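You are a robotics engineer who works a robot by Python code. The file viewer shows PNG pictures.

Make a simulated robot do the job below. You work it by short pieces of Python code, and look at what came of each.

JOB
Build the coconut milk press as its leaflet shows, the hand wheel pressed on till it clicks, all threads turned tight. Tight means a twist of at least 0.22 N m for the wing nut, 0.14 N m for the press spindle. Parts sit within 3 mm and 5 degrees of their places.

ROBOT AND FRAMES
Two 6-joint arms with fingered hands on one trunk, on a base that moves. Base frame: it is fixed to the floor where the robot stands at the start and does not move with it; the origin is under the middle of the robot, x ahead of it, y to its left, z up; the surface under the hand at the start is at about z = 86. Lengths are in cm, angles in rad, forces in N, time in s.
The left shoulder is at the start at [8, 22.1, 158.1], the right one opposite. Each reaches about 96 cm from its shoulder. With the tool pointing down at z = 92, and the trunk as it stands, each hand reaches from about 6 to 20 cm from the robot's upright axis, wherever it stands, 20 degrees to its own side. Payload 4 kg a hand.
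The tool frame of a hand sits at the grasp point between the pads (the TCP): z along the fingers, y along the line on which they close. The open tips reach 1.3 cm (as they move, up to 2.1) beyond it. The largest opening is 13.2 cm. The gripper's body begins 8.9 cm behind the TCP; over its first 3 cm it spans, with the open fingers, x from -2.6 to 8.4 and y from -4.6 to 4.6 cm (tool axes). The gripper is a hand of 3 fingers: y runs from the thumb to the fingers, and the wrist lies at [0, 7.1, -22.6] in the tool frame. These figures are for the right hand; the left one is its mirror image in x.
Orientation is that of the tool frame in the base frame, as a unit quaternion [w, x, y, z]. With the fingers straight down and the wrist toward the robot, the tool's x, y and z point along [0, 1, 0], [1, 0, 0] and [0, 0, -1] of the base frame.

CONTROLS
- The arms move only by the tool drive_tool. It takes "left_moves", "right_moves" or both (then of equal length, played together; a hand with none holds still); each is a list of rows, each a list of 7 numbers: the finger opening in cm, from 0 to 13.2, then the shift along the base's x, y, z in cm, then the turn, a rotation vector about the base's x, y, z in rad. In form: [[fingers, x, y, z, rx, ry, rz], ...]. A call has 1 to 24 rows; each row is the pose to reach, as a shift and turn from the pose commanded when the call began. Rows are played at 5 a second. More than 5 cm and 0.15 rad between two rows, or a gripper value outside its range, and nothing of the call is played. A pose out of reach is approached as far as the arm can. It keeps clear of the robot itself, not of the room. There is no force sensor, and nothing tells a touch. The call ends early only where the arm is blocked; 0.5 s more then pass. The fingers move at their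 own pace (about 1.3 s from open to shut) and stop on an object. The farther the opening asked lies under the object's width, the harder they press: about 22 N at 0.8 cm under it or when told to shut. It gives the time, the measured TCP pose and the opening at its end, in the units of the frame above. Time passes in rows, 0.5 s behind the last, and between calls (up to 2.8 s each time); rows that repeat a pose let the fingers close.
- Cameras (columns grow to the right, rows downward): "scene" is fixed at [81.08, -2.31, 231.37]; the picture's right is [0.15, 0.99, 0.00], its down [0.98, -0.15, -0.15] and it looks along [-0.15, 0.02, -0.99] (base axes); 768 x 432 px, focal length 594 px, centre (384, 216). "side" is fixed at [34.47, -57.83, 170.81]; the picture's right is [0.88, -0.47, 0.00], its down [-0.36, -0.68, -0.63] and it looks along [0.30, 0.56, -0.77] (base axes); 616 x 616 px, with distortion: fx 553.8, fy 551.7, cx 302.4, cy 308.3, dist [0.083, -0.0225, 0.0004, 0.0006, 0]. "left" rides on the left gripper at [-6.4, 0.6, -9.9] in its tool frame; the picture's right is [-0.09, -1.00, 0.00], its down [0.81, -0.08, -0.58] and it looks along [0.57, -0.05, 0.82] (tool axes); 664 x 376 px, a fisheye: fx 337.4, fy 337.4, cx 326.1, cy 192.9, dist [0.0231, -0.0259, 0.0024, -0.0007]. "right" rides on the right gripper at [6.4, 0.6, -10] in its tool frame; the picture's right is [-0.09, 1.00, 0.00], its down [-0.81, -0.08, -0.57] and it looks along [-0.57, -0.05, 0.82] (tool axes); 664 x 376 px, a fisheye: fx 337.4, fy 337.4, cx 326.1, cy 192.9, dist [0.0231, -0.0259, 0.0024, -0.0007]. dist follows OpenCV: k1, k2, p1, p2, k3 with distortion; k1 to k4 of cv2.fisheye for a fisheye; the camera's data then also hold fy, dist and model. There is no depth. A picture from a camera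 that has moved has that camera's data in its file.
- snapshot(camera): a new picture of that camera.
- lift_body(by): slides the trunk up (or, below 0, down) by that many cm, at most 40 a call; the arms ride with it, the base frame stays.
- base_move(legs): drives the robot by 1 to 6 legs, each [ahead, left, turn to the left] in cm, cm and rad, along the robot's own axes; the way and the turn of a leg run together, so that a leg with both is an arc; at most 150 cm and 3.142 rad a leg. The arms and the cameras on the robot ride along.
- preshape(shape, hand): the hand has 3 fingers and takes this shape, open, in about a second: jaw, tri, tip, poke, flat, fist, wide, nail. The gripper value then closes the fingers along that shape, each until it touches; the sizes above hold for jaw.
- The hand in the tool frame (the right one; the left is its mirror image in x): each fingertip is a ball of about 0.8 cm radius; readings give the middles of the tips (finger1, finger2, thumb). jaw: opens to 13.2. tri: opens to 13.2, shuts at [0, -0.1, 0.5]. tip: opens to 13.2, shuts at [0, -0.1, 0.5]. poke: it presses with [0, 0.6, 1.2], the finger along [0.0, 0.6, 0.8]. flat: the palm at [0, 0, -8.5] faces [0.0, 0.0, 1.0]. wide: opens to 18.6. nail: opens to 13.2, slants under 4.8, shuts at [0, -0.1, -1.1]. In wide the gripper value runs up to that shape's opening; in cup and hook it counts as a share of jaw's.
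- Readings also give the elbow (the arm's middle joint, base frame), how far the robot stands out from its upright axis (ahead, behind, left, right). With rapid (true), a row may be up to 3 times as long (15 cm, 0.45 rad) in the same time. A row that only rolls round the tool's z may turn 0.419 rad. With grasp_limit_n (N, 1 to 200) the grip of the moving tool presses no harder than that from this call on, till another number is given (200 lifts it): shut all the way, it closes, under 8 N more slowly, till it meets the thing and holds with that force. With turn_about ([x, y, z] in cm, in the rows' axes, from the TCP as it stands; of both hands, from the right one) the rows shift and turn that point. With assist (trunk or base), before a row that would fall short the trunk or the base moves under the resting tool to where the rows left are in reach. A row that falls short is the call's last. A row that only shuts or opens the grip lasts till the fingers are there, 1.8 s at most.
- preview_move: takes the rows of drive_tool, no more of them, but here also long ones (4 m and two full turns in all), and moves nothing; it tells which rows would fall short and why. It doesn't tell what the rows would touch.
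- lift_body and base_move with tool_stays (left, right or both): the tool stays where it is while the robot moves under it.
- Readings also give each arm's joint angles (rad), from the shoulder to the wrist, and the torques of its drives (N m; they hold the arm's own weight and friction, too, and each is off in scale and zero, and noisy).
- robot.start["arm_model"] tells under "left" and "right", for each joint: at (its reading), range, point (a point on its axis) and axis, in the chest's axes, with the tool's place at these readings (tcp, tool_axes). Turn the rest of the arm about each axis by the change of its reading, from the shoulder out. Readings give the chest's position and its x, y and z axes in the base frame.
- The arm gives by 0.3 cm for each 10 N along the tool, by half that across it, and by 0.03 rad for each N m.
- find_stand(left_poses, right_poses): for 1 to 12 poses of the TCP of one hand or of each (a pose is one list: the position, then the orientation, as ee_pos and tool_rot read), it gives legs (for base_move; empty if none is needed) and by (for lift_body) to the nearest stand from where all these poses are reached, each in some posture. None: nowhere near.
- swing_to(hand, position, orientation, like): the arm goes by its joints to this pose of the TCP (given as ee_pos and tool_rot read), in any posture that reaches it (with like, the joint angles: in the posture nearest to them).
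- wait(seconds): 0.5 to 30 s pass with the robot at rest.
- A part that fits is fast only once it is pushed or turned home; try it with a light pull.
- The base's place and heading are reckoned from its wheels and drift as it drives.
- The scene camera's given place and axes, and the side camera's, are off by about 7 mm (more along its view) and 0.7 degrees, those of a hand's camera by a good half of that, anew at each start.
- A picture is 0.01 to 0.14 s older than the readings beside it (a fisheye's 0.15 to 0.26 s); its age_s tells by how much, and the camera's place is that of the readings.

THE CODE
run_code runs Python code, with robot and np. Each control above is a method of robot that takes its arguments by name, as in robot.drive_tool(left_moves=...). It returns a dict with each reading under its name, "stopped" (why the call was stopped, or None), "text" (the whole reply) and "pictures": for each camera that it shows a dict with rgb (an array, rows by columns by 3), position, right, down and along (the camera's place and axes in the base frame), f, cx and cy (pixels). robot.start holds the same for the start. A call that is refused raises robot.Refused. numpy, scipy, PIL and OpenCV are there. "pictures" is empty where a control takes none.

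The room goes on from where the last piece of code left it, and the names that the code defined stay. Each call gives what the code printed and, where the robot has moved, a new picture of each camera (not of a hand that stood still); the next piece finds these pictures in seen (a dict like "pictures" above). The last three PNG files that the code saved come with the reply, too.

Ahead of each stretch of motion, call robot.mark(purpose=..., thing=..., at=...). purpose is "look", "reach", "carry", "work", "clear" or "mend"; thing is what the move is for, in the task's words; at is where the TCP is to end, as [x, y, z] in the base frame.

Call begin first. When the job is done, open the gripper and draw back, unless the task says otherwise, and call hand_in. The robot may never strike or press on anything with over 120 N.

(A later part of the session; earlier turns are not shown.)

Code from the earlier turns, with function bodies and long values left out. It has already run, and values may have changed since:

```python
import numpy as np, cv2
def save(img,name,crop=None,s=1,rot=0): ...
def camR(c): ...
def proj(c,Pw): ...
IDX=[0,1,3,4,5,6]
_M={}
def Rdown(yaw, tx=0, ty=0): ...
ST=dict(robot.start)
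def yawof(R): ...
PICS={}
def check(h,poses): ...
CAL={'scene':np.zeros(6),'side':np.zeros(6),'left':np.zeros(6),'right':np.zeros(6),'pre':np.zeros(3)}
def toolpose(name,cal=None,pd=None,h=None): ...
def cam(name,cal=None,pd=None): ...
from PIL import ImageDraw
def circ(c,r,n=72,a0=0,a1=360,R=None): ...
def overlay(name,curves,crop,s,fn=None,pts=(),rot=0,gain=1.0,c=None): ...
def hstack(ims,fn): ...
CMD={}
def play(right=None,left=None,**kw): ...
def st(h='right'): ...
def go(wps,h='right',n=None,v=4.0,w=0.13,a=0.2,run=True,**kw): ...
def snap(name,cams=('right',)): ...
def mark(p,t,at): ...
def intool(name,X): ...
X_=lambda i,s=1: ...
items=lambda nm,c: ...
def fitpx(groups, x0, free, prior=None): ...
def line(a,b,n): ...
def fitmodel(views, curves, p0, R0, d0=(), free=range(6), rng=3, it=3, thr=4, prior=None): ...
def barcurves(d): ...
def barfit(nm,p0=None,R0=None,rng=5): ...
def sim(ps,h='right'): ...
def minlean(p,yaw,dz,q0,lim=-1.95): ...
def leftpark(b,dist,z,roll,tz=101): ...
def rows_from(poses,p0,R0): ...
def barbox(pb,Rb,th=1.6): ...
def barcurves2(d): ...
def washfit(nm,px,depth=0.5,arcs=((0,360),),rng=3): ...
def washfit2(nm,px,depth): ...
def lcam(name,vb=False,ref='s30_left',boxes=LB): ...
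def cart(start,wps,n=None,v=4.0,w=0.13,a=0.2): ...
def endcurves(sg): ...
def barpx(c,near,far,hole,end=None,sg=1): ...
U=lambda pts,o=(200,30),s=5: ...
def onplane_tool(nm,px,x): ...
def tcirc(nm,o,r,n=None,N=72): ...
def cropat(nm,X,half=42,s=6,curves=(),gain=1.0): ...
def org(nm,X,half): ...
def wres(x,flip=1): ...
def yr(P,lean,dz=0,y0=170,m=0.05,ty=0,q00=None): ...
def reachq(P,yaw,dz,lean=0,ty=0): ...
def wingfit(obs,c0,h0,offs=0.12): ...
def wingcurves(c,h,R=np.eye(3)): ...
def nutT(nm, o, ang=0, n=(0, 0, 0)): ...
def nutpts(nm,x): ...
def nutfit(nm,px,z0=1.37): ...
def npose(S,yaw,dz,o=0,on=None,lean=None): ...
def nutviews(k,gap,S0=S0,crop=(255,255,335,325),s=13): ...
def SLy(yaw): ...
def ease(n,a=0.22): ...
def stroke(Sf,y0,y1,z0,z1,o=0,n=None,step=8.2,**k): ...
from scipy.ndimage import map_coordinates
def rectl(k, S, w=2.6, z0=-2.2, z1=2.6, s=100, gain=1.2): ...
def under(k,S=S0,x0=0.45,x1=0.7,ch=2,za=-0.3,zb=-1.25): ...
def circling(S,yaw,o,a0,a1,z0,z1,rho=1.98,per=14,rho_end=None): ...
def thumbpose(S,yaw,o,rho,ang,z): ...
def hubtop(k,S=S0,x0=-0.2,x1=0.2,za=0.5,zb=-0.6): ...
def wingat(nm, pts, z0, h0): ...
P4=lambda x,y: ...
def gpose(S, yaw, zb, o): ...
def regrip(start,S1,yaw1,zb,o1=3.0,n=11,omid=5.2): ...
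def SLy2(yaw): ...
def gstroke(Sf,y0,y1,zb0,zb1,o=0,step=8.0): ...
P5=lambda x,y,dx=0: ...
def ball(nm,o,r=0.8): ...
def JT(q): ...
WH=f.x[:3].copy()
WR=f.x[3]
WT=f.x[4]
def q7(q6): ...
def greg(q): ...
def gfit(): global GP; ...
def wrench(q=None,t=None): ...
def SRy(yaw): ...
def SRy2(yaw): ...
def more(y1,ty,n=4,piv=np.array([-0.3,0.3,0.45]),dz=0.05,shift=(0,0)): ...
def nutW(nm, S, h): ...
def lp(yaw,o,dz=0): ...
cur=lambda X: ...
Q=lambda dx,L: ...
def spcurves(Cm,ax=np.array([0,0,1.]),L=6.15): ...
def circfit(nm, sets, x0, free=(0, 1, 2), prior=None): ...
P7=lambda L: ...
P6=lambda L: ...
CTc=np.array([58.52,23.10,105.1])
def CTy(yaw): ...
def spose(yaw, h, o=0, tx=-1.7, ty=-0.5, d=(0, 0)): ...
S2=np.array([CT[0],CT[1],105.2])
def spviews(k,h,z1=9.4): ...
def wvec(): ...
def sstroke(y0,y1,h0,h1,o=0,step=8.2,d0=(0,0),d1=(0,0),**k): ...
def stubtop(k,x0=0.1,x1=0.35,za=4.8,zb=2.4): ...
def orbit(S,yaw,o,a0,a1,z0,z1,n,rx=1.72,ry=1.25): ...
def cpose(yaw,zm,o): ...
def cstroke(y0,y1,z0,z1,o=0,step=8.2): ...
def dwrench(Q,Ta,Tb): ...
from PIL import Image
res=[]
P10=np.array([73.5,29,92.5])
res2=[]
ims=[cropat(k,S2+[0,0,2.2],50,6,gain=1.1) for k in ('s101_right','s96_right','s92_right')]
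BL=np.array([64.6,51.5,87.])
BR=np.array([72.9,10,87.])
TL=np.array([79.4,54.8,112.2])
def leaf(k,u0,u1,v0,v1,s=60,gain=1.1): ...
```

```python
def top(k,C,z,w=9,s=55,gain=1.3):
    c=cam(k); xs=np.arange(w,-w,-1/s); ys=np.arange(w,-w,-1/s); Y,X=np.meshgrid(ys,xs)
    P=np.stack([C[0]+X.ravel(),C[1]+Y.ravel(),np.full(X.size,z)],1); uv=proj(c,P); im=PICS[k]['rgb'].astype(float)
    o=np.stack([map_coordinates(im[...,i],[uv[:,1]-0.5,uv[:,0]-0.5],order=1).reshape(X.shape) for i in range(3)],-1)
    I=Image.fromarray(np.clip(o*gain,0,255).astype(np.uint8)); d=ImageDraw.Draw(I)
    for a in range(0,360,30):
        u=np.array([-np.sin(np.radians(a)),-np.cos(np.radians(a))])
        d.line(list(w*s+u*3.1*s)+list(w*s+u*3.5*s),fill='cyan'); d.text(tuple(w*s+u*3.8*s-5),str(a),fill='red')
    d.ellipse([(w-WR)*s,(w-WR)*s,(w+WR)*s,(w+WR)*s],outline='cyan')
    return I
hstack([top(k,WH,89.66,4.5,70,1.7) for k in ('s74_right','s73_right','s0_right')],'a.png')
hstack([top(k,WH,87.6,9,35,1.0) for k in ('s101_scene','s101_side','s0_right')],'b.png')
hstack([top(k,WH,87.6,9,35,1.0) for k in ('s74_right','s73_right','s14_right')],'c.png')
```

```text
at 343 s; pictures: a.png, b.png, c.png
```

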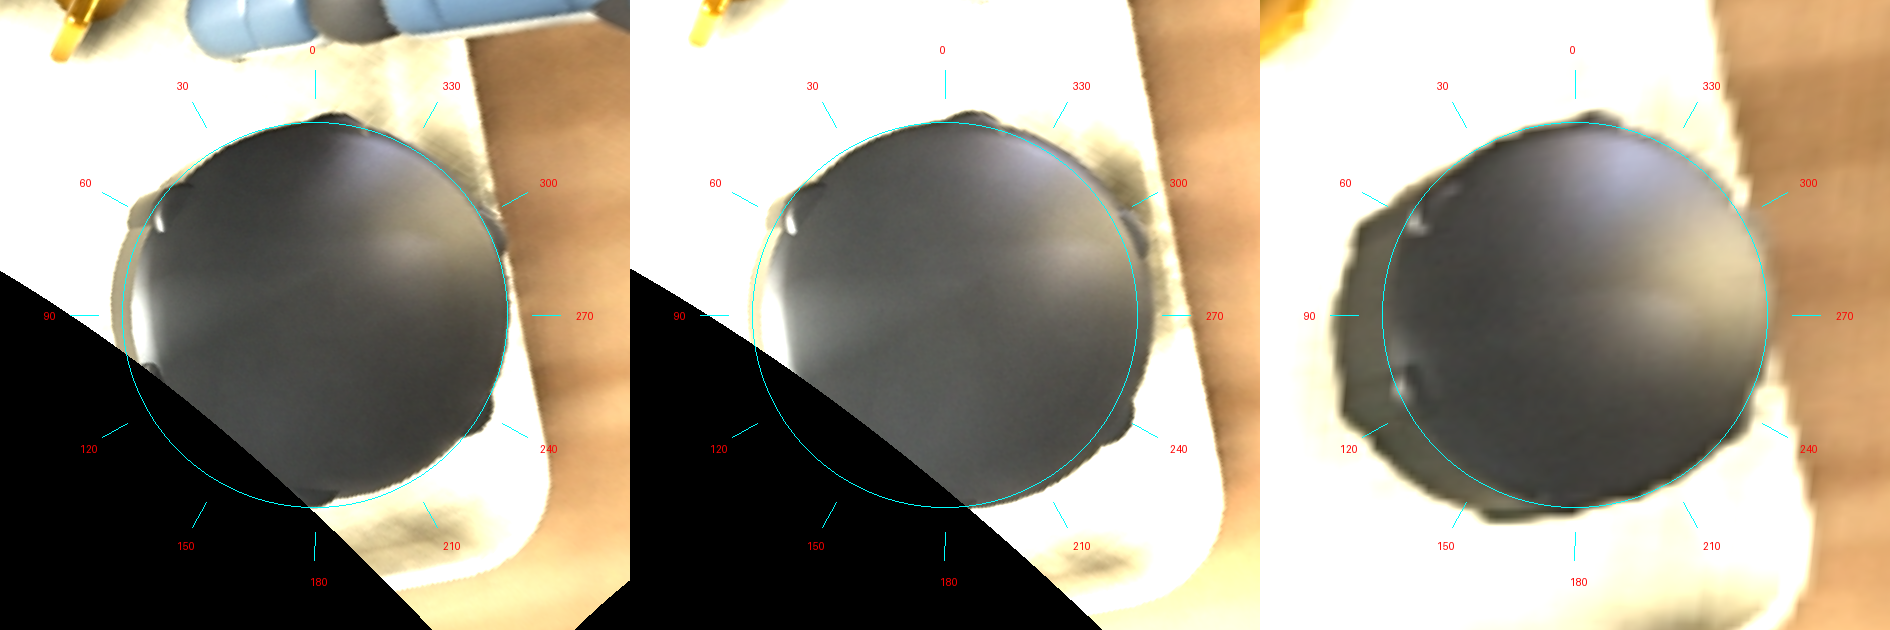

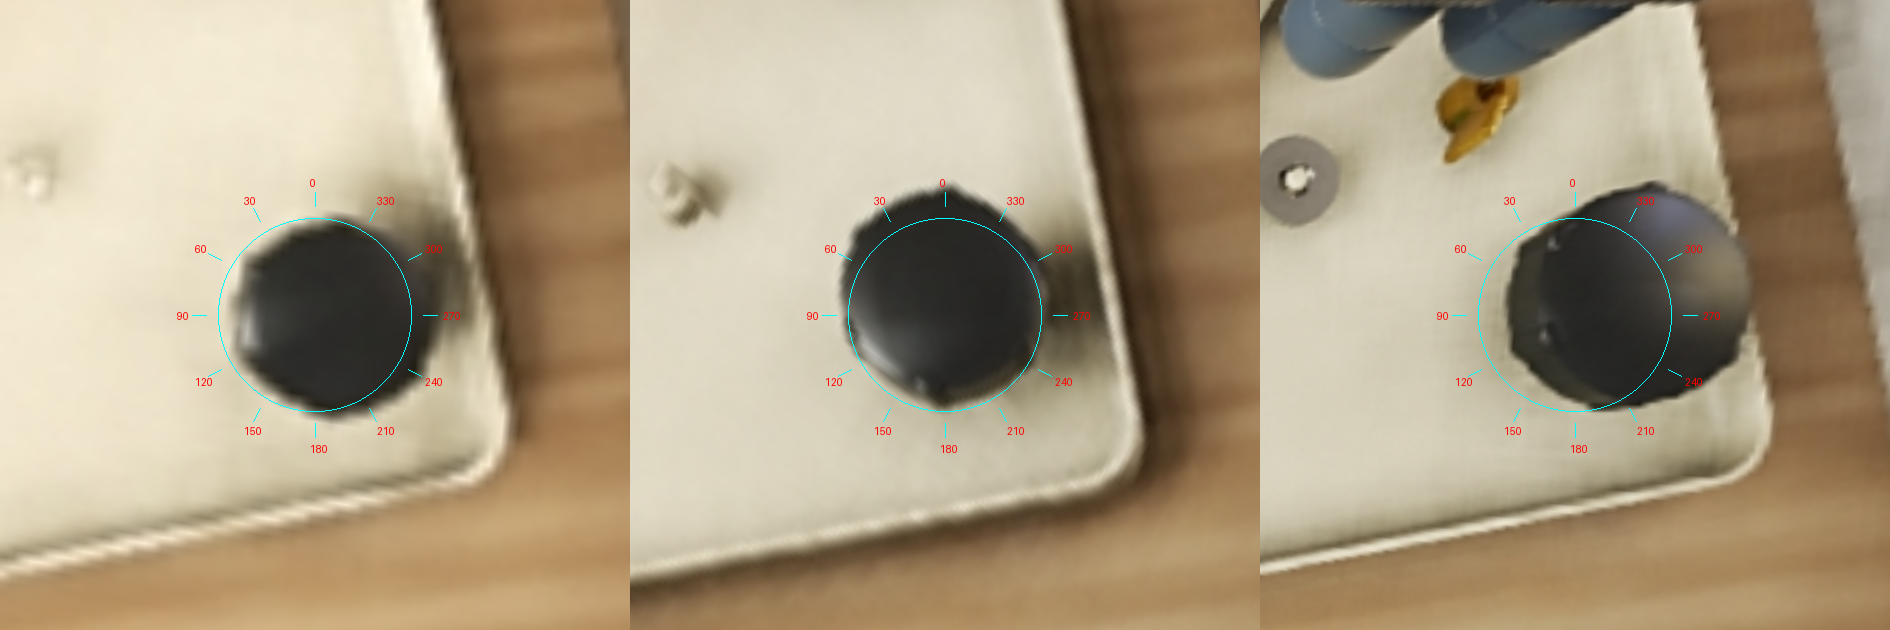

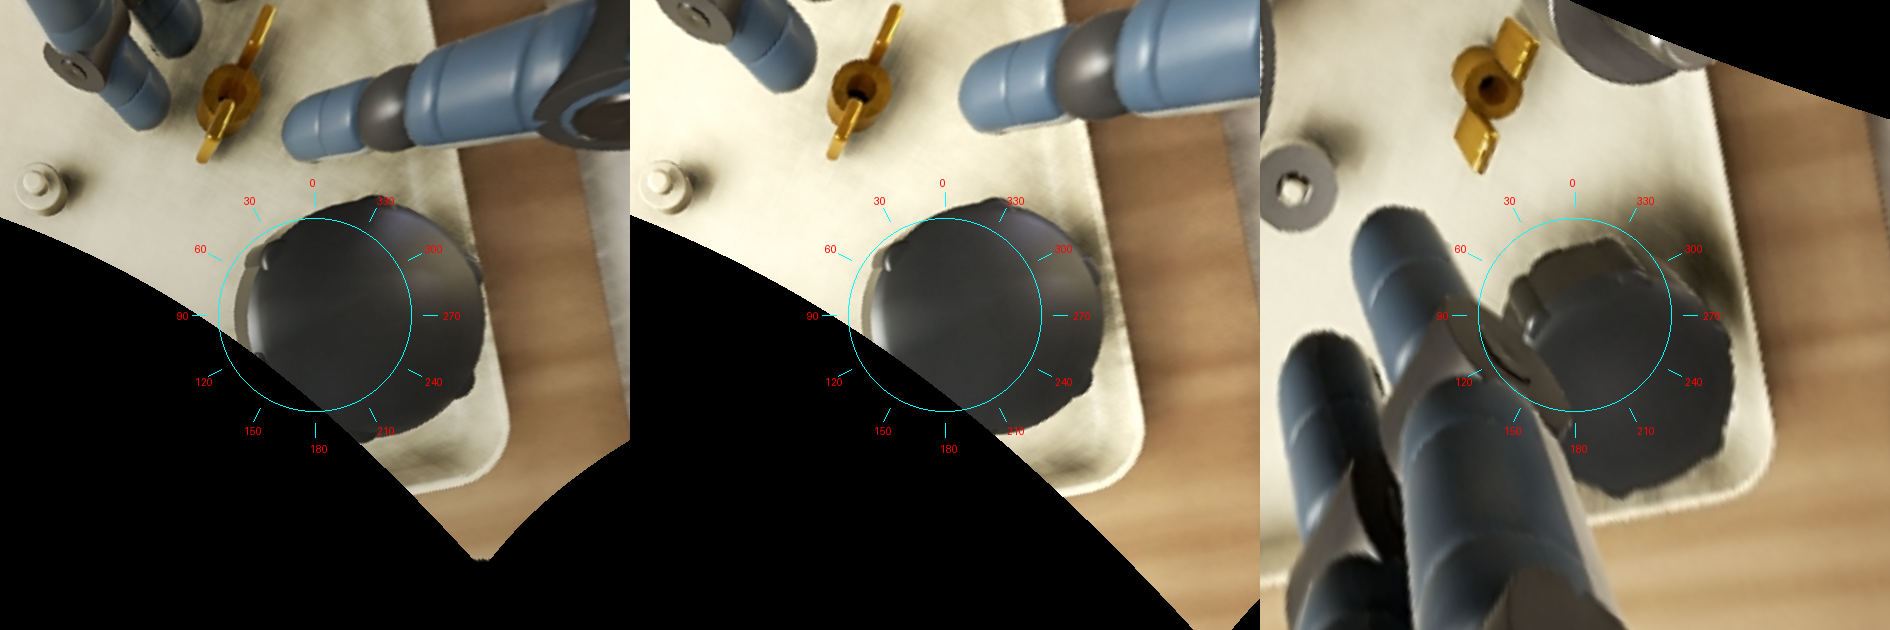

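```python
Rw=Rdown(84)
GW=np.array([WH[0],WH[1],89.52])-Rw@np.array([-0.1,0.15,0])
p0=CMD['right'][0]
wps=[(p0+[0,0,2.2],Rdown(120),6.0,1.2),(p0+[0,0,4.6],Rdown(127),6.5,2.0),(np.array([59.2,17,112.0]),Rdown(126),7.5),(np.array([61,4,111.0]),Rdown(116),8.0),(np.array([65.5,-28,102.0]),Rdown(92),8.0),(GW+[0,0.8,7.0],Rw,8.0,3),(GW+[0,0,3.2],Rw,8.0,1.5)]
ps=go(wps,run=False); print(len(ps)); S_=sim(ps)
for (p,R,o),q in zip(ps,S_): print(p.round(1),round(yawof(R)),round(o,1),q.round(2))
print(_M['right']['rng'][IDX]); print(check('right',ps))
```

```text
48
[ 58.5  22.8 106.6] 117 5.6 [-0.75  0.67  0.96 -0.65 -1.92 -1.23  0.  ]
[ 58.5  22.8 107.1] 118 5.7 [-0.75  0.66  0.99 -0.66 -1.92 -1.26  0.01]
[ 58.5  22.8 107.9] 119 5.9 [-0.75  0.66  1.02 -0.67 -1.93 -1.3   0.  ]
[ 58.5  22.8 108.9] 121 6.1 [-0.75  0.65  1.07 -0.68 -1.94 -1.35  0.  ]
[ 58.5  22.8 110.3] 125 6.4 [-0.76  0.64  1.13 -0.7  -1.94 -1.44  0.  ]
[ 58.5  22.7 111. ] 127 6.6 [-0.76  0.63  1.16 -0.71 -1.93 -1.48  0.  ]
[ 58.6  21.9 111.4] 127 6.8 [-0.75  0.61  1.2  -0.72 -1.95 -1.5   0.  ]
[ 58.8  20.3 111.8] 126 7.0 [-0.73  0.58  1.27 -0.73 -1.96 -1.54  0.  ]
[ 59.   18.3 112. ] 126 7.3 [-0.7   0.54  1.34 -0.74 -1.98 -1.58  0.  ]
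[ 59.2  16.6 112. ] 126 7.5 [-0.68  0.51  1.39 -0.74 -1.98 -1.6   0.  ]
[ 59.4  15.1 112. ] 125 7.6 [-0.66  0.48  1.43 -0.75 -1.99 -1.62  0.  ]
[ 59.6  13.6 111.9] 123 7.6 [-0.64  0.46  1.47 -0.75 -2.   -1.63  0.  ]
[ 59.9  12.1 111.8] 122 7.7 [-0.61  0.44  1.5  -0.76 -2.01 -1.64  0.  ]
[ 60.1  10.5 111.7] 121 7.7 [-0.59  0.41  1.53 -0.76 -2.01 -1.65  0.12]
[ 60.3   9.  111.5] 120 7.8 [-0.56  0.39  1.56 -0.76 -2.01 -1.66  0.21]
[ 60.5   7.5 111.4] 119 7.9 [-0.54  0.37  1.59 -0.76 -2.01 -1.66  0.25]
[ 60.7   6.  111.2] 118 7.9 [-0.51  0.35  1.61 -0.76 -2.01 -1.67  0.23]
[ 60.9   4.5 111.1] 116 8.0 [-0.49  0.34  1.63 -0.76 -2.01 -1.68  0.18]
[ 61.1   3.  110.9] 115 8.0 [-0.46  0.32  1.65 -0.77 -2.01 -1.69  0.08]
[ 61.3   1.6 110.7] 114 8.0 [-0.43  0.3   1.67 -0.77 -2.01 -1.69  0.  ]
[ 61.5   0.3 110.5] 113 8.0 [-0.41  0.29  1.68 -0.76 -2.   -1.7   0.  ]
[ 61.7  -1.  110.3] 112 8.0 [-0.38  0.28  1.7  -0.76 -2.   -1.7   0.  ]
[ 61.9  -2.2 110.1] 111 8.0 [-0.36  0.27  1.71 -0.76 -1.99 -1.7   0.  ]
[ 62.   -3.4 109.9] 110 8.0 [-0.33  0.26  1.71 -0.76 -1.99 -1.71  0.  ]
[ 62.2  -4.5 109.6] 109 8.0 [-0.31  0.25  1.72 -0.76 -1.98 -1.71  0.  ]
[ 62.3  -5.6 109.3] 108 8.0 [-0.29  0.24  1.72 -0.76 -1.98 -1.71  0.  ]
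[ 62.5  -6.8 109. ] 106 8.0 [-0.26  0.23  1.72 -0.76 -1.97 -1.71  0.  ]
[ 62.7  -7.9 108.7] 105 8.0 [-0.24  0.22  1.72 -0.75 -1.96 -1.7   0.  ]
[ 62.8  -9.1 108.4] 104 8.0 [-0.21  0.22  1.72 -0.75 -1.95 -1.7   0.  ]
[ 63.  -10.3 108. ] 103 8.0 [-0.18  0.21  1.72 -0.75 -1.94 -1.7   0.  ]
[ 63.2 -11.6 107.6] 102 8.0 [-0.15  0.2   1.72 -0.74 -1.92 -1.7   0.  ]
[ 63.4 -13.  107.1] 101 8.0 [-0.12  0.2   1.71 -0.74 -1.91 -1.7   0.  ]
[ 63.6 -14.4 106.6] 100 8.0 [-0.09  0.19  1.71 -0.74 -1.89 -1.7   0.  ]
[ 63.8 -15.9 106.1] 99 8.0 [-0.06  0.19  1.7  -0.73 -1.87 -1.7   0.  ]
[ 64.  -17.5 105.6] 98 8.0 [-0.02  0.18  1.68 -0.73 -1.85 -1.71  0.  ]
[ 64.3 -19.3 105. ] 97 8.0 [ 0.02  0.18  1.67 -0.72 -1.82 -1.71  0.  ]
[ 64.5 -21.2 104.3] 95 8.0 [ 0.06  0.18  1.65 -0.72 -1.79 -1.72  0.  ]
[ 64.8 -23.2 103.6] 94 8.0 [ 0.11  0.18  1.62 -0.71 -1.76 -1.72  0.  ]
[ 65.1 -25.4 102.9] 93 8.0 [ 0.16  0.19  1.59 -0.71 -1.72 -1.73  0.  ]
[ 65.5 -27.8 102.1] 92 8.0 [ 0.21  0.2   1.56 -0.7  -1.68 -1.73  0.  ]
[ 66.  -31.3 100.8] 90 8.0 [ 0.29  0.23  1.48 -0.7  -1.63 -1.73  0.  ]
[ 66.7 -35.7  99.1] 87 8.0 [ 0.37  0.27  1.37 -0.69 -1.54 -1.72  0.  ]
[ 67.1 -38.7  97.3] 85 8.0 [ 0.43  0.32  1.26 -0.69 -1.48 -1.69  0.  ]
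[ 67.2 -39.5  96. ] 84 8.0 [ 0.45  0.33  1.19 -0.7  -1.44 -1.66  0.  ]
[ 67.2 -39.9  94.8] 84 8.0 [ 0.45  0.34  1.15 -0.7  -1.41 -1.64  0.  ]
[ 67.2 -40.   93.9] 84 8.0 [ 0.46  0.35  1.11 -0.7  -1.38 -1.62  0.  ]
[ 67.2 -40.1  93.2] 84 8.0 [ 0.46  0.36  1.08 -0.71 -1.36 -1.61  0.  ]
[ 67.2 -40.1  92.7] 84 8.0 [ 0.46  0.36  1.06 -0.71 -1.35 -1.6   0.01]
[[-1.867  1.867]
 [-1.152  2.164]
 [ 0.035  2.566]
 [-2.862  2.862]
 [-2.007  2.007]
 [-3.002  3.002]]
('err 0.25 margin 0.00', array([ 0.459,  0.361,  1.056, -0.707, -1.351, -1.598]))
at 343 s; pictures: none, as the robot has not moved
```

```python
wps=[(p0+[0,0,2.2],Rdown(120),6.0,1.2),(p0+[0,0,4.3],Rdown(126),6.5,2.0),(np.array([59.6,17,110.9]),Rdown(126),7.5),(np.array([62,3,108.5]),Rdown(114),8.0),(np.array([65.8,-28,100.5]),Rdown(92),8.0),(GW+[0,0.8,6.5],Rw,8.0,3),(GW+[0,0,3.2],Rw,8.0,1.5)]
ps=go(wps,run=False); S_=sim(ps); print(len(ps),S_[:,4].min(),S_[:,6].max()); print(np.array([p for p,R,o in ps]).round(1)[:16])
if S_[:,4].min()>-1.99:
    mark('reach','hand wheel',GW); go(wps)
```

```text
44 -1.9753781377404644 0.009044383274053972
[[ 58.5  22.8 106.6]
 [ 58.5  22.8 107.2]
 [ 58.5  22.8 108.1]
 [ 58.5  22.8 109.4]
 [ 58.5  22.8 110.5]
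 [ 58.6  22.2 110.7]
 [ 58.9  20.7 110.8]
 [ 59.3  18.6 110.9]
 [ 59.7  16.7 110.9]
 [ 59.9  15.1 110.8]
 [ 60.2  13.5 110.7]
 [ 60.5  11.9 110.4]
 [ 60.8  10.3 110.1]
 [ 61.1   8.6 109.8]
 [ 61.4   7.  109.4]
 [ 61.6   5.4 109. ]]
t 354.3 right [ 67.39 -40.3   92.71] yaw 83.7 err [ 0.18 -0.17 -0.01] [ 8. -2. -5.] open 7.81 q [ 0.46  0.36  1.06 -0.7  -1.35 -1.6 ] chest 158.12
at 354 s; pictures: scene, right, side
```

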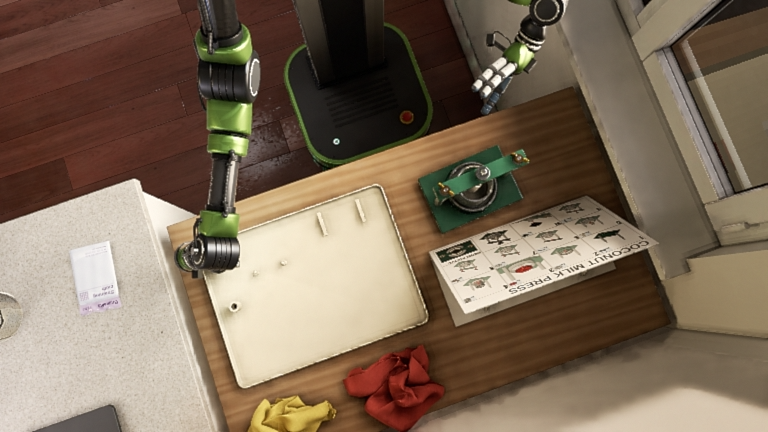

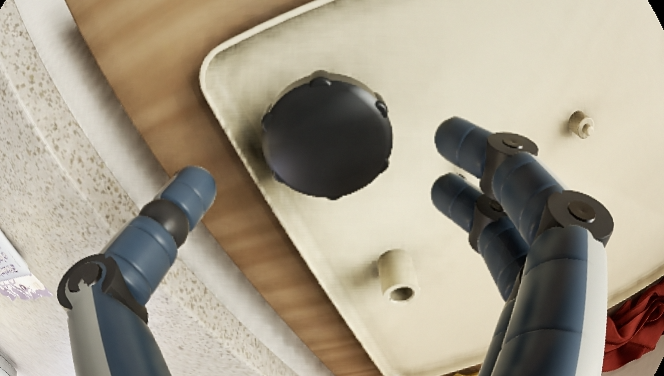

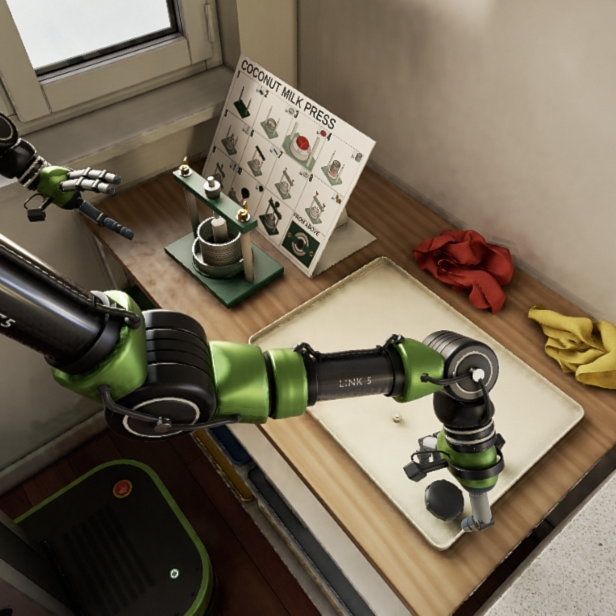

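```python
snap('s102',['right','left','side','scene'])
im=overlay('s102_right',[circ(WH,WR,120),circ(WH-[0,0,WT],WR,120)],(245,55,410,215),6,'a.png',gain=1.7)
top('s102_right',WH,89.66,4.5,90,1.7).save('b.png')
rectl('s102',S2+[0,0,1.2],s=150)[0].save('c.png')
print(ST['right_fingertips'], intool('s102_right',WH))
```

```text
[[1.3, 4.72, 0.5], [-1.26, 4.78, 0.48], [-0.01, -4.9, 0.48]] [0.101 0.272 3.051]
at 354 s; pictures: a.png, b.png, c.png
```

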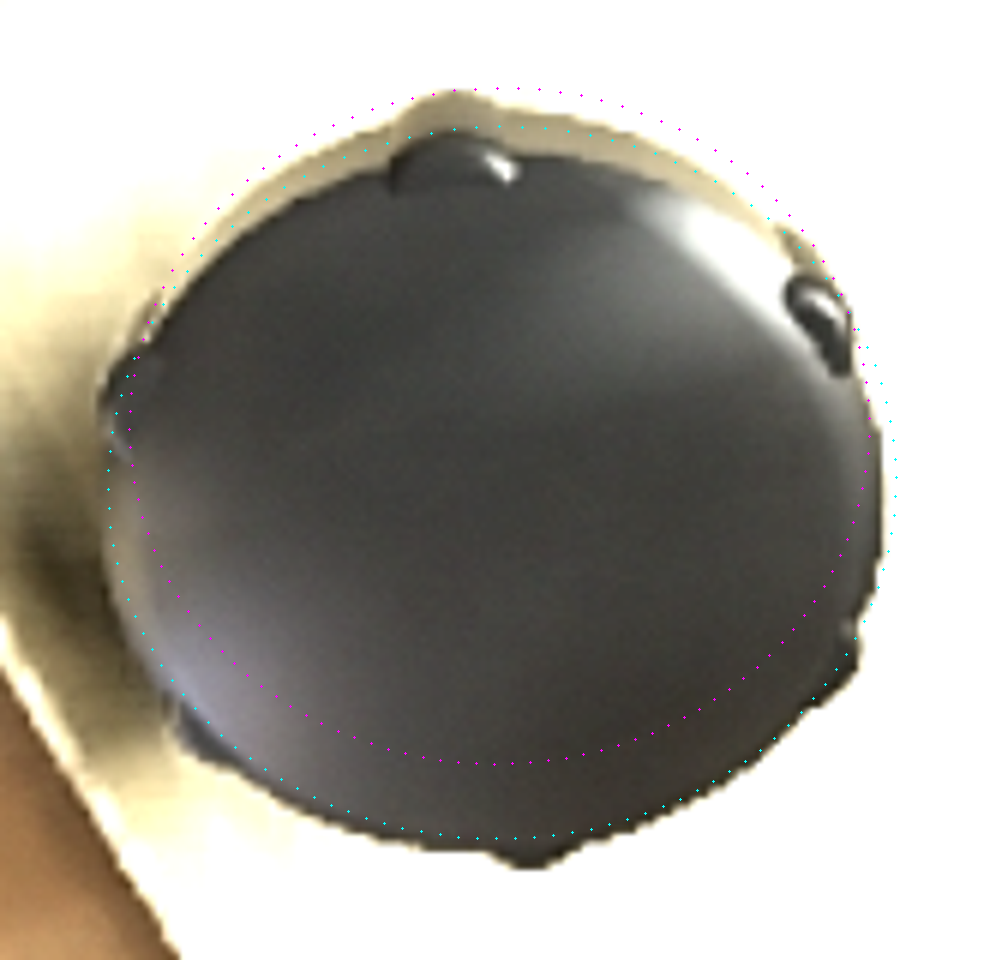

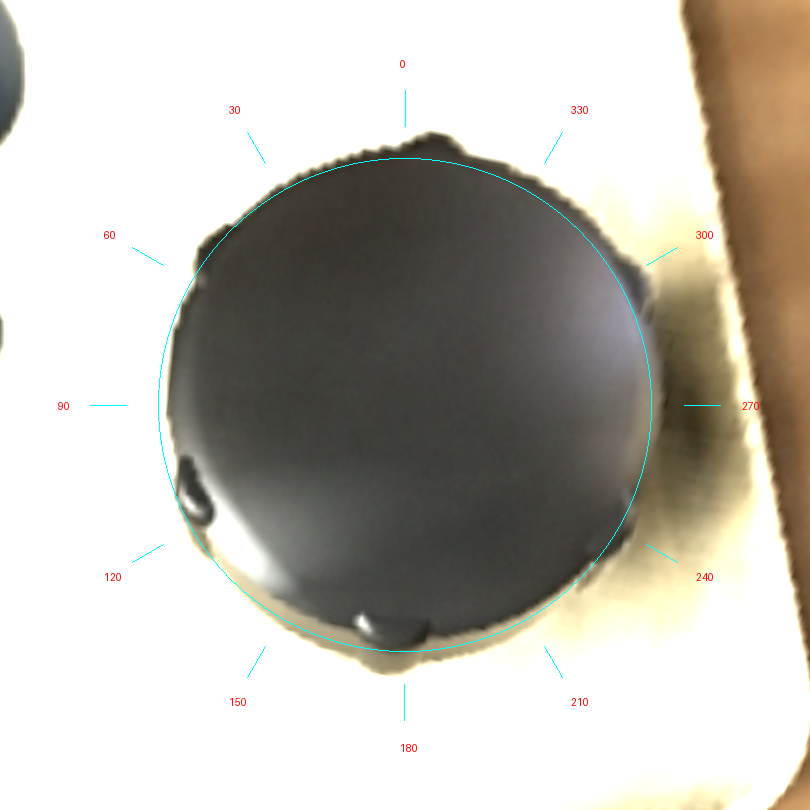

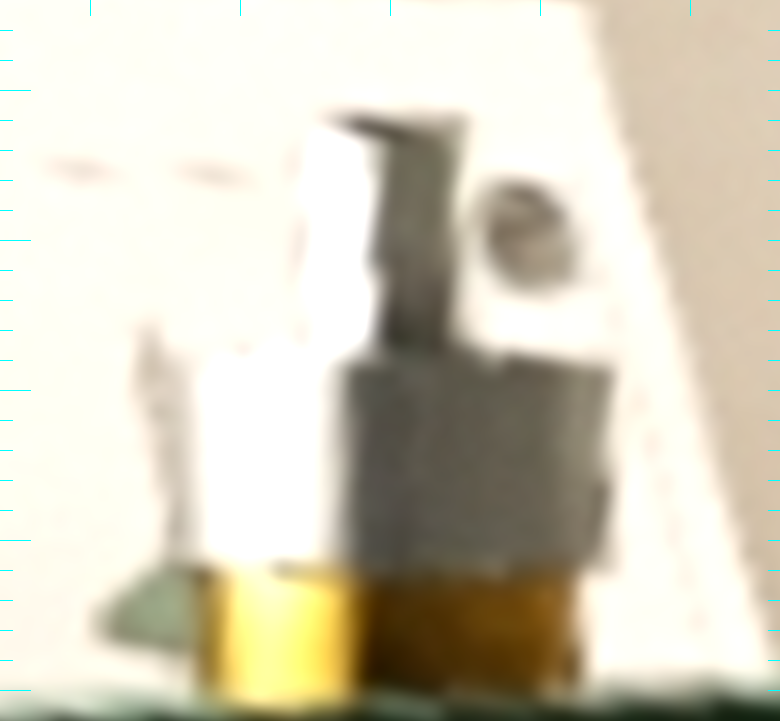

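```python
go([(GW+[0.04,-0.03,0],Rw,7.0)],n=5)
```

```text
t 355.9 right [ 67.38 -40.26  89.7 ] yaw 83.7 err [ 0.13 -0.1   0.18] [ 8. -2. -5.] open 6.97 q [ 0.46  0.4   0.91 -0.72 -1.26 -1.52] chest 158.12
at 356 s; pictures: scene, right, side
```

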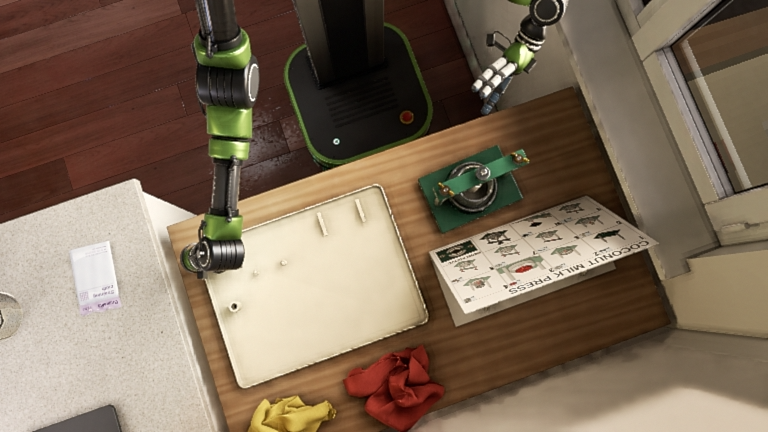

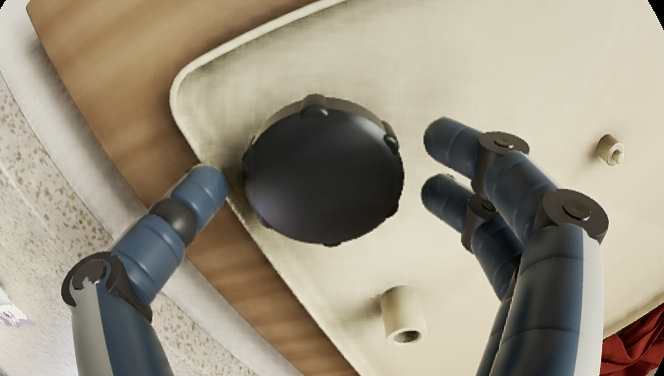

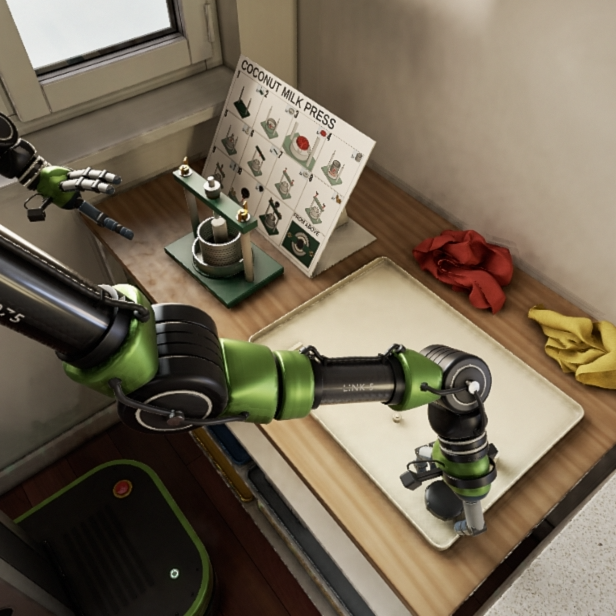

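```python
snap('s103',['right','side'])
W1=WH+[0.15,-0.1,0]
im=overlay('s103_right',[circ(W1,WR,120),circ(W1-[0,0,WT],WR,120)],(180,70,500,310),4,'a.png',gain=1.7)
top('s103_right',W1,89.66,5.5,80,1.7).save('b.png')
print(ST['right_fingertips'], intool('s103_right',W1)); wrench()
```

```text
[[1.24, 4.27, 0.55], [-1.22, 4.43, 0.5], [0.03, -4.37, 0.37]] [-0.078  0.175  0.041]
at 356 s; pictures: a.png, b.png
```

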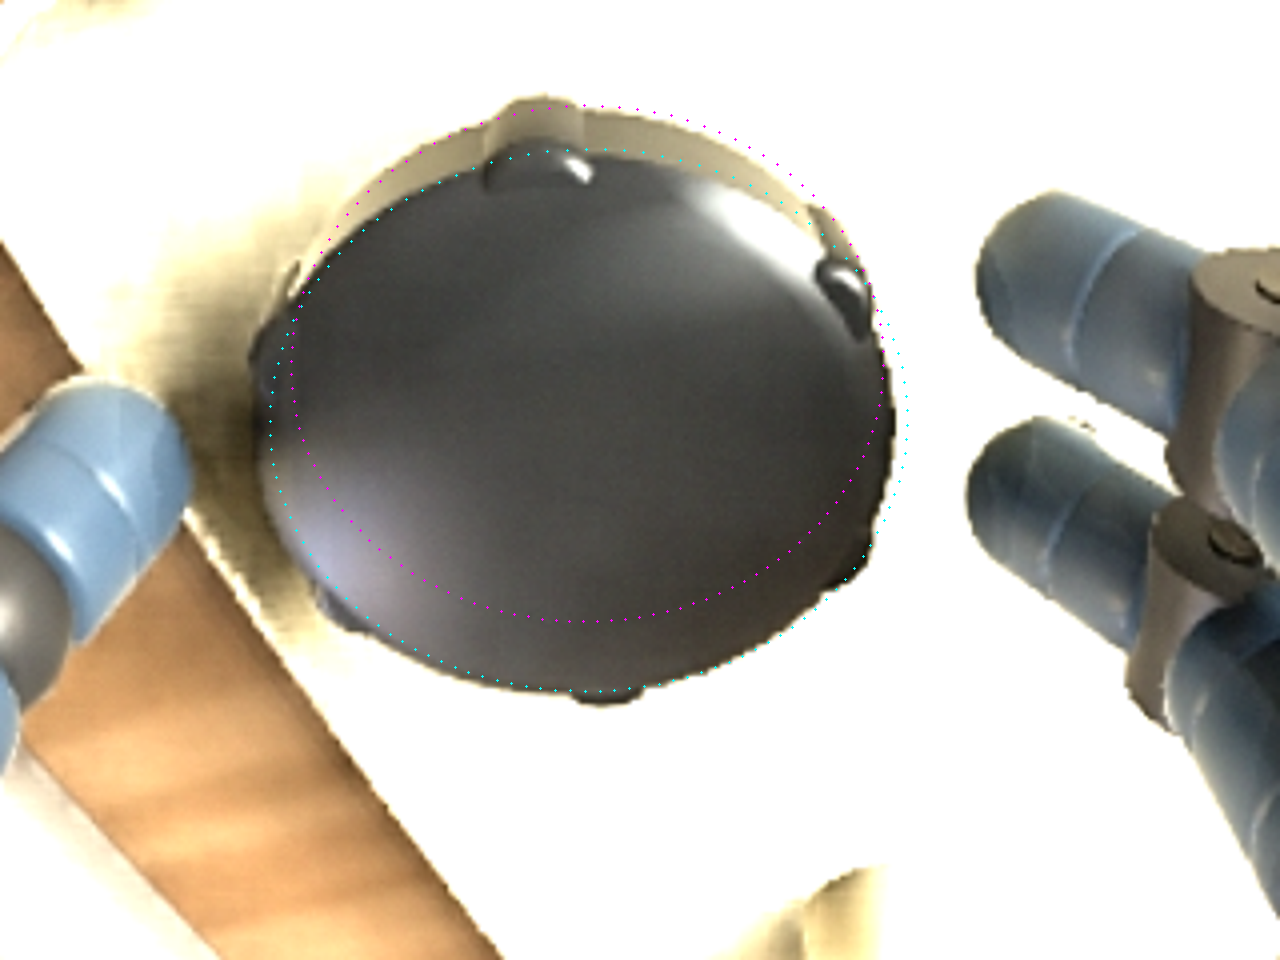

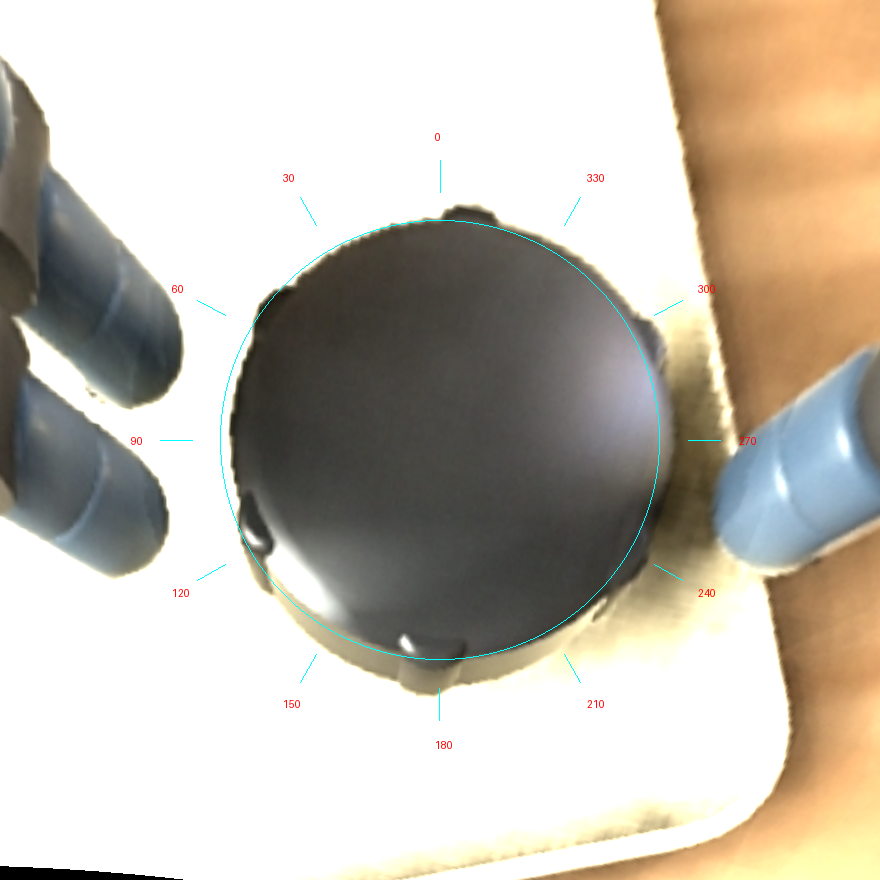

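```python
pg=CMD['right'][0]+np.array([0,-0.12,-0.14])
play(right=[(pg,Rw,6.3),(pg,Rw,5.7),(pg,Rw,4.4),(pg,Rw,4.0),(pg,Rw,4.0)]); st(); print(ST['right_fingertips']); print(wrench())
```

```text
t 357.5 right [ 67.25 -40.28  89.41] yaw 83.7 err [-0.    0.    0.03] [ 8. -2. -5.] open 5.0 q [ 0.46  0.4   0.9  -0.72 -1.26 -1.51] chest 158.12
[[1.25, 3.31, 0.57], [-1.18, 3.38, 0.52], [-0.03, -3.03, 0.29]]
F [-0.1  0.4  1.6] twist(cw) -0.01
at 358 s; pictures: scene, right, side
```

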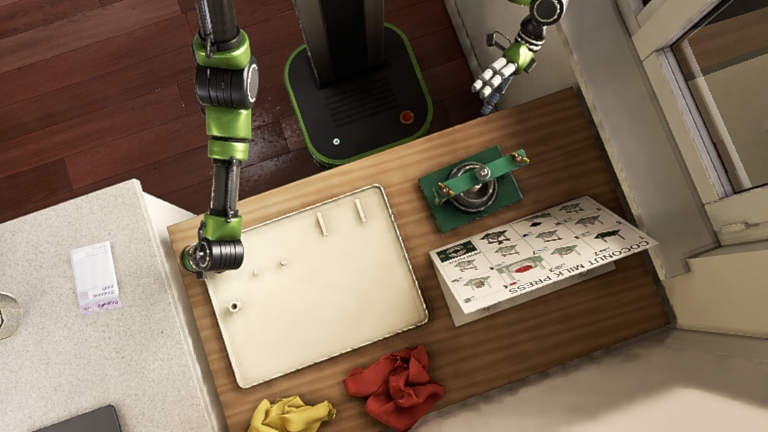

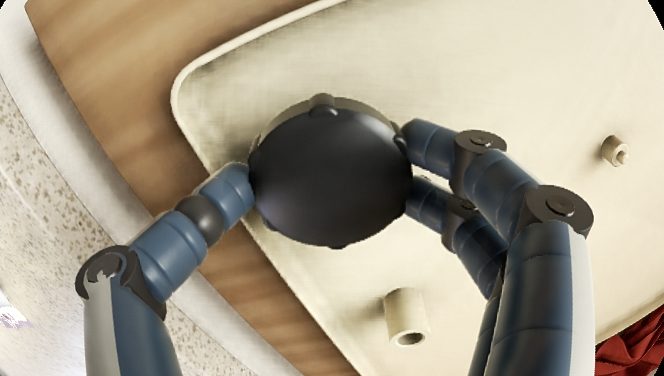

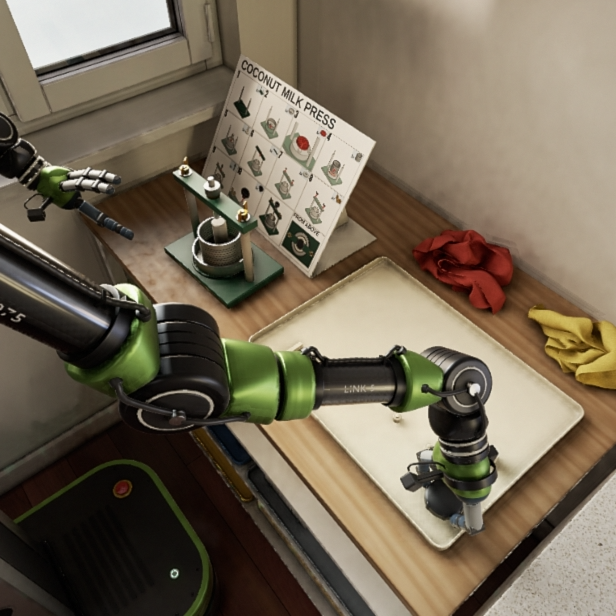

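```python
snap('s104',['right','side'])
W2=W1+[0,-0.14,0]
im=overlay('s104_right',[circ(W2,WR,120),circ(W2-[0,0,WT],WR,120)],(180,70,500,310),4,'a.png',gain=1.7)
print(ST['right_fingertips'], intool('s104_right',W2)); print(wvec())
```

```text
[[1.25, 3.31, 0.57], [-1.18, 3.38, 0.52], [-0.03, -3.03, 0.29]] [-0.221  0.072 -0.25 ]
[-0.067  0.353  1.559  0.006 -0.004  0.005]
at 358 s; pictures: a.png
```

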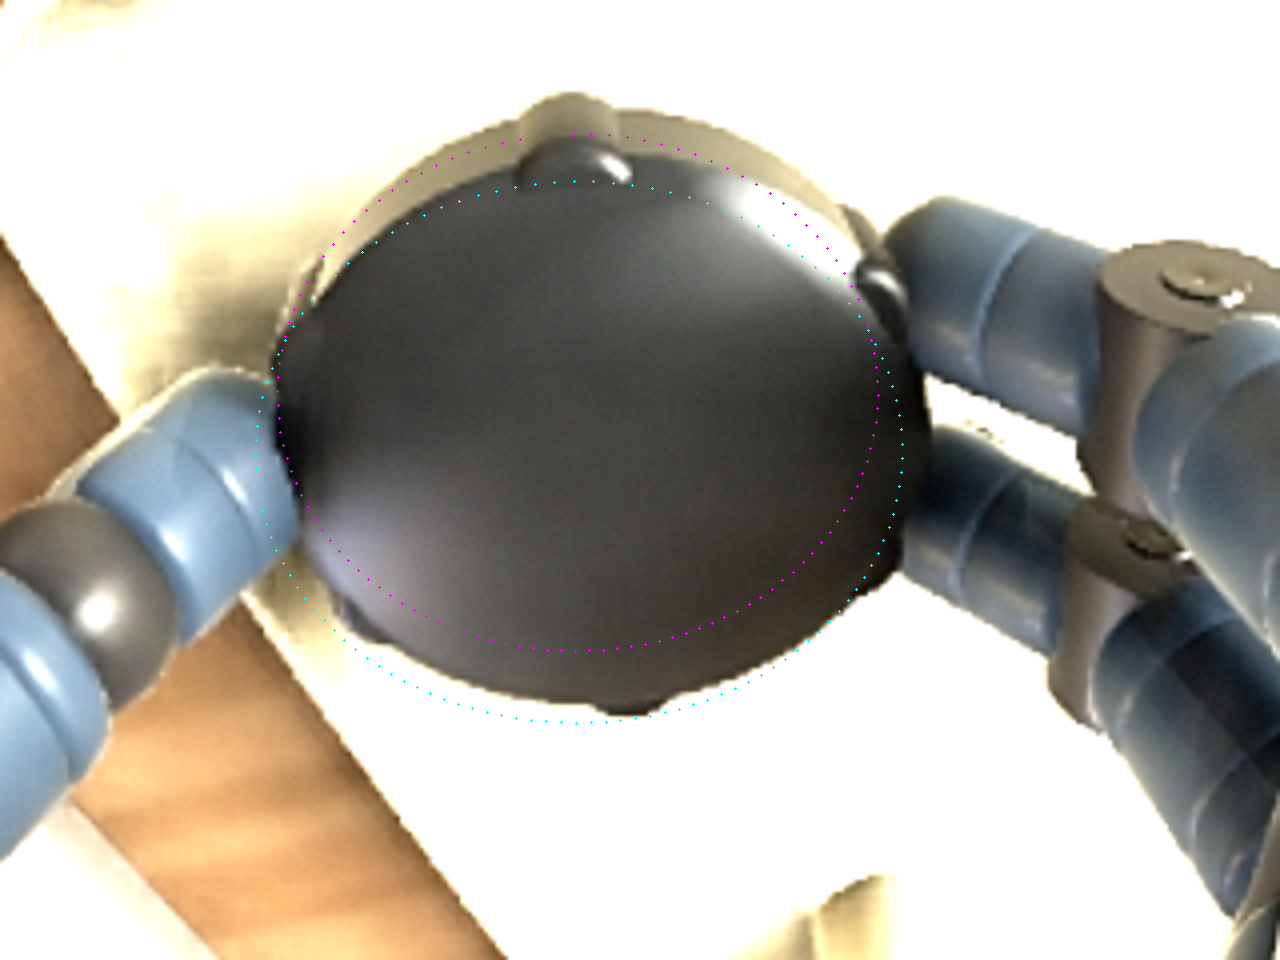

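```python
YW=165; Rp=Rdown(YW); WIN=np.array([-0.03,0.3,0])
HP=np.r_[CTy(YW)[:2],112.4]+[0,-0.04,0]-Rp@WIN
p0=CMD['right'][0]
wps=[(p0+[0,0,2.0],Rw,4.0,1.2),(p0+[-0.2,1.0,6.5],Rdown(87),4.0,3),(np.array([66,-26,103.0]),Rdown(104),4.0),(np.array([63,-2,110.5]),Rdown(138),4.0),(np.array([60.5,14,113.0]),Rdown(158),4.0,3),(HP+[0.2,-1.5,0.4],Rdown(164),4.0,1.6),(HP,Rp,4.0,0.8)]
ps=go(wps,run=False); S_=sim(ps); print(len(ps),S_[:,4].min(),S_[:,6].max())
for (p,R,o),q in list(zip(ps,S_))[::2]: print(p.round(1),round(yawof(R)),q.round(2))
print(CTc,CTy(165),HP)
```

```text
47 -1.7199873615672305 0.007693745336714802
[ 67.3 -40.3  89.5] 84 [ 0.46  0.4   0.89 -0.73 -1.26 -1.51  0.  ]
[ 67.3 -40.3  90.8] 84 [ 0.46  0.38  0.96 -0.72 -1.3  -1.55  0.  ]
[ 67.1 -39.5  95.3] 86 [ 0.44  0.32  1.19 -0.7  -1.41 -1.68  0.  ]
[ 66.9 -37.9  97.6] 89 [ 0.41  0.29  1.31 -0.69 -1.46 -1.75  0.  ]
[ 66.7 -35.6  99.3] 92 [ 0.37  0.26  1.4  -0.68 -1.5  -1.79  0.  ]
[ 66.5 -33.2 100.6] 95 [ 0.32  0.23  1.48 -0.68 -1.53 -1.83  0.  ]
[ 66.4 -30.6 101.5] 98 [ 0.27  0.21  1.53 -0.68 -1.56 -1.85  0.  ]
[ 66.2 -28.  102.3] 102 [ 0.21  0.19  1.58 -0.68 -1.58 -1.87  0.  ]
[ 66.  -25.5 103.2] 105 [ 0.16  0.18  1.62 -0.68 -1.61 -1.89  0.  ]
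[ 65.7 -23.2 104.1] 108 [ 0.11  0.17  1.66 -0.68 -1.62 -1.92  0.  ]
[ 65.5 -21.1 105. ] 112 [ 0.06  0.16  1.7  -0.67 -1.63 -1.95  0.  ]
[ 65.3 -19.1 105.8] 116 [ 0.02  0.15  1.73 -0.67 -1.64 -1.98  0.  ]
[ 65.  -17.  106.5] 120 [-0.03  0.15  1.75 -0.66 -1.64 -2.01  0.  ]
[ 64.7 -14.7 107.2] 123 [-0.08  0.15  1.77 -0.66 -1.65 -2.03  0.  ]
[ 64.4 -12.2 107.9] 127 [-0.13  0.15  1.79 -0.66 -1.66 -2.05  0.  ]
[ 64.   -9.3 108.7] 131 [-0.2   0.17  1.8  -0.66 -1.68 -2.07  0.  ]
[ 63.5  -5.8 109.6] 135 [-0.27  0.19  1.8  -0.66 -1.7  -2.07  0.  ]
[ 62.9  -1.6 110.6] 139 [-0.36  0.22  1.78 -0.67 -1.72 -2.08  0.  ]
[ 61.7   6.7 112.2] 149 [-0.51  0.3   1.72 -0.66 -1.72 -2.1   0.  ]
[ 60.4  14.6 113. ] 158 [-0.64  0.4   1.6  -0.65 -1.68 -2.11  0.  ]
[ 59.5  19.  112.9] 162 [-0.7   0.46  1.5  -0.65 -1.66 -2.08  0.  ]
[ 59.   21.4 112.8] 164 [-0.74  0.49  1.44 -0.65 -1.63 -2.08  0.  ]
[ 58.8  22.5 112.6] 165 [-0.75  0.51  1.41 -0.64 -1.62 -2.06  0.  ]
[ 58.8  23.  112.4] 165 [-0.76  0.52  1.39 -0.64 -1.61 -2.06  0.  ]
[ 58.52  23.1  105.1 ] [ 58.52  23.1  105.1 ] [ 58.802  22.953 112.4  ]
at 358 s; pictures: none, as the robot has not moved
```

```python
mark('carry','hand wheel',HP-[0,0,2.7]); go(wps); print(ST['right_fingertips']); print(wrench())
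```

```text
t 368.5 right [ 58.75  22.94 112.47] yaw 164.9 err [-0.05 -0.01  0.07] [ 3. 10. -2.] open 4.91 q [-0.75  0.51  1.4  -0.64 -1.62 -2.06] chest 158.13
[[1.25, 3.31, 0.57], [-1.17, 3.27, 0.49], [0.0, -3.28, 0.31]]
F [-0.6 -0.3  1.2] twist(cw) 0.03
at 369 s; pictures: scene, right, side
```

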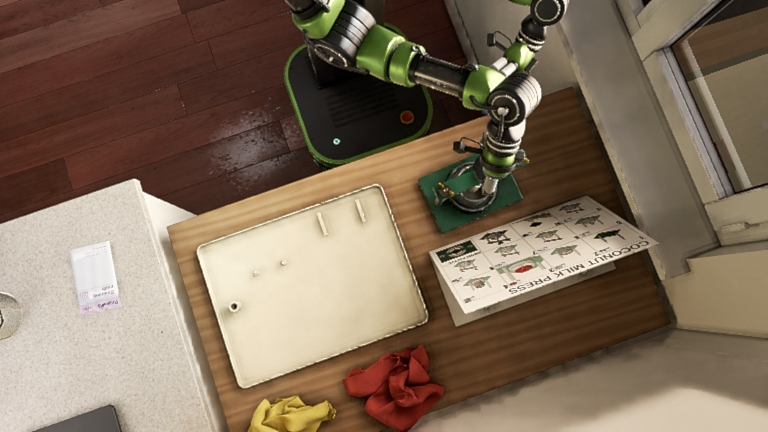

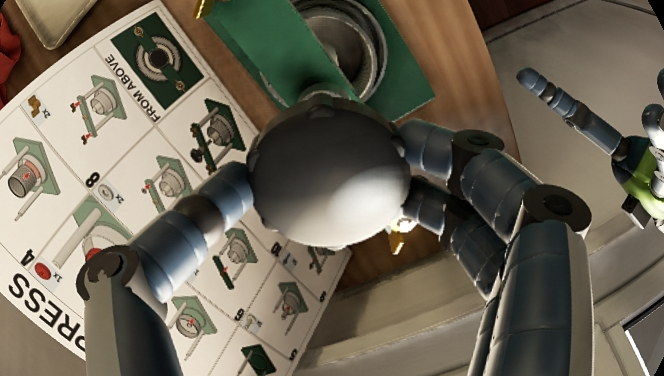

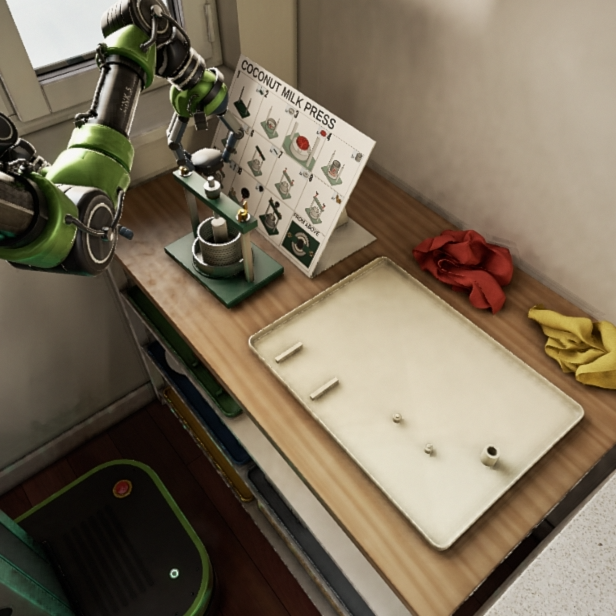

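```python
snap('s105',['right','left','side','scene'])
rectl('s105',S2+[0,0,4.2],w=4.5,z0=-4.8,z1=3.6,s=110)[0].save('a.png')
p,R=toolpose('s105_right',CAL,None); Wc=p+R@np.array([-0.03,0.3,-0.15]); print(Wc)
overlay('s105_right',[circ(Wc,WR,120),circ(Wc-[0,0,WT],WR,120),circ(S2+[0,0,1.45],1.5,60),circ(S2,1.25,60),circ(S2+[0,0,2.95],0.6,40)],(150,0,520,280),3.6,'b.png',gain=1.5)
cropat('s105_side',S2+[0,0,3],40,12,curves=[circ(Wc,WR,60),circ(S2+[0,0,1.45],1.5,40)],gain=1.3).save('c.png')
```

```text
[ 58.47   23.047 112.623]
at 369 s; pictures: a.png, b.png, c.png
```

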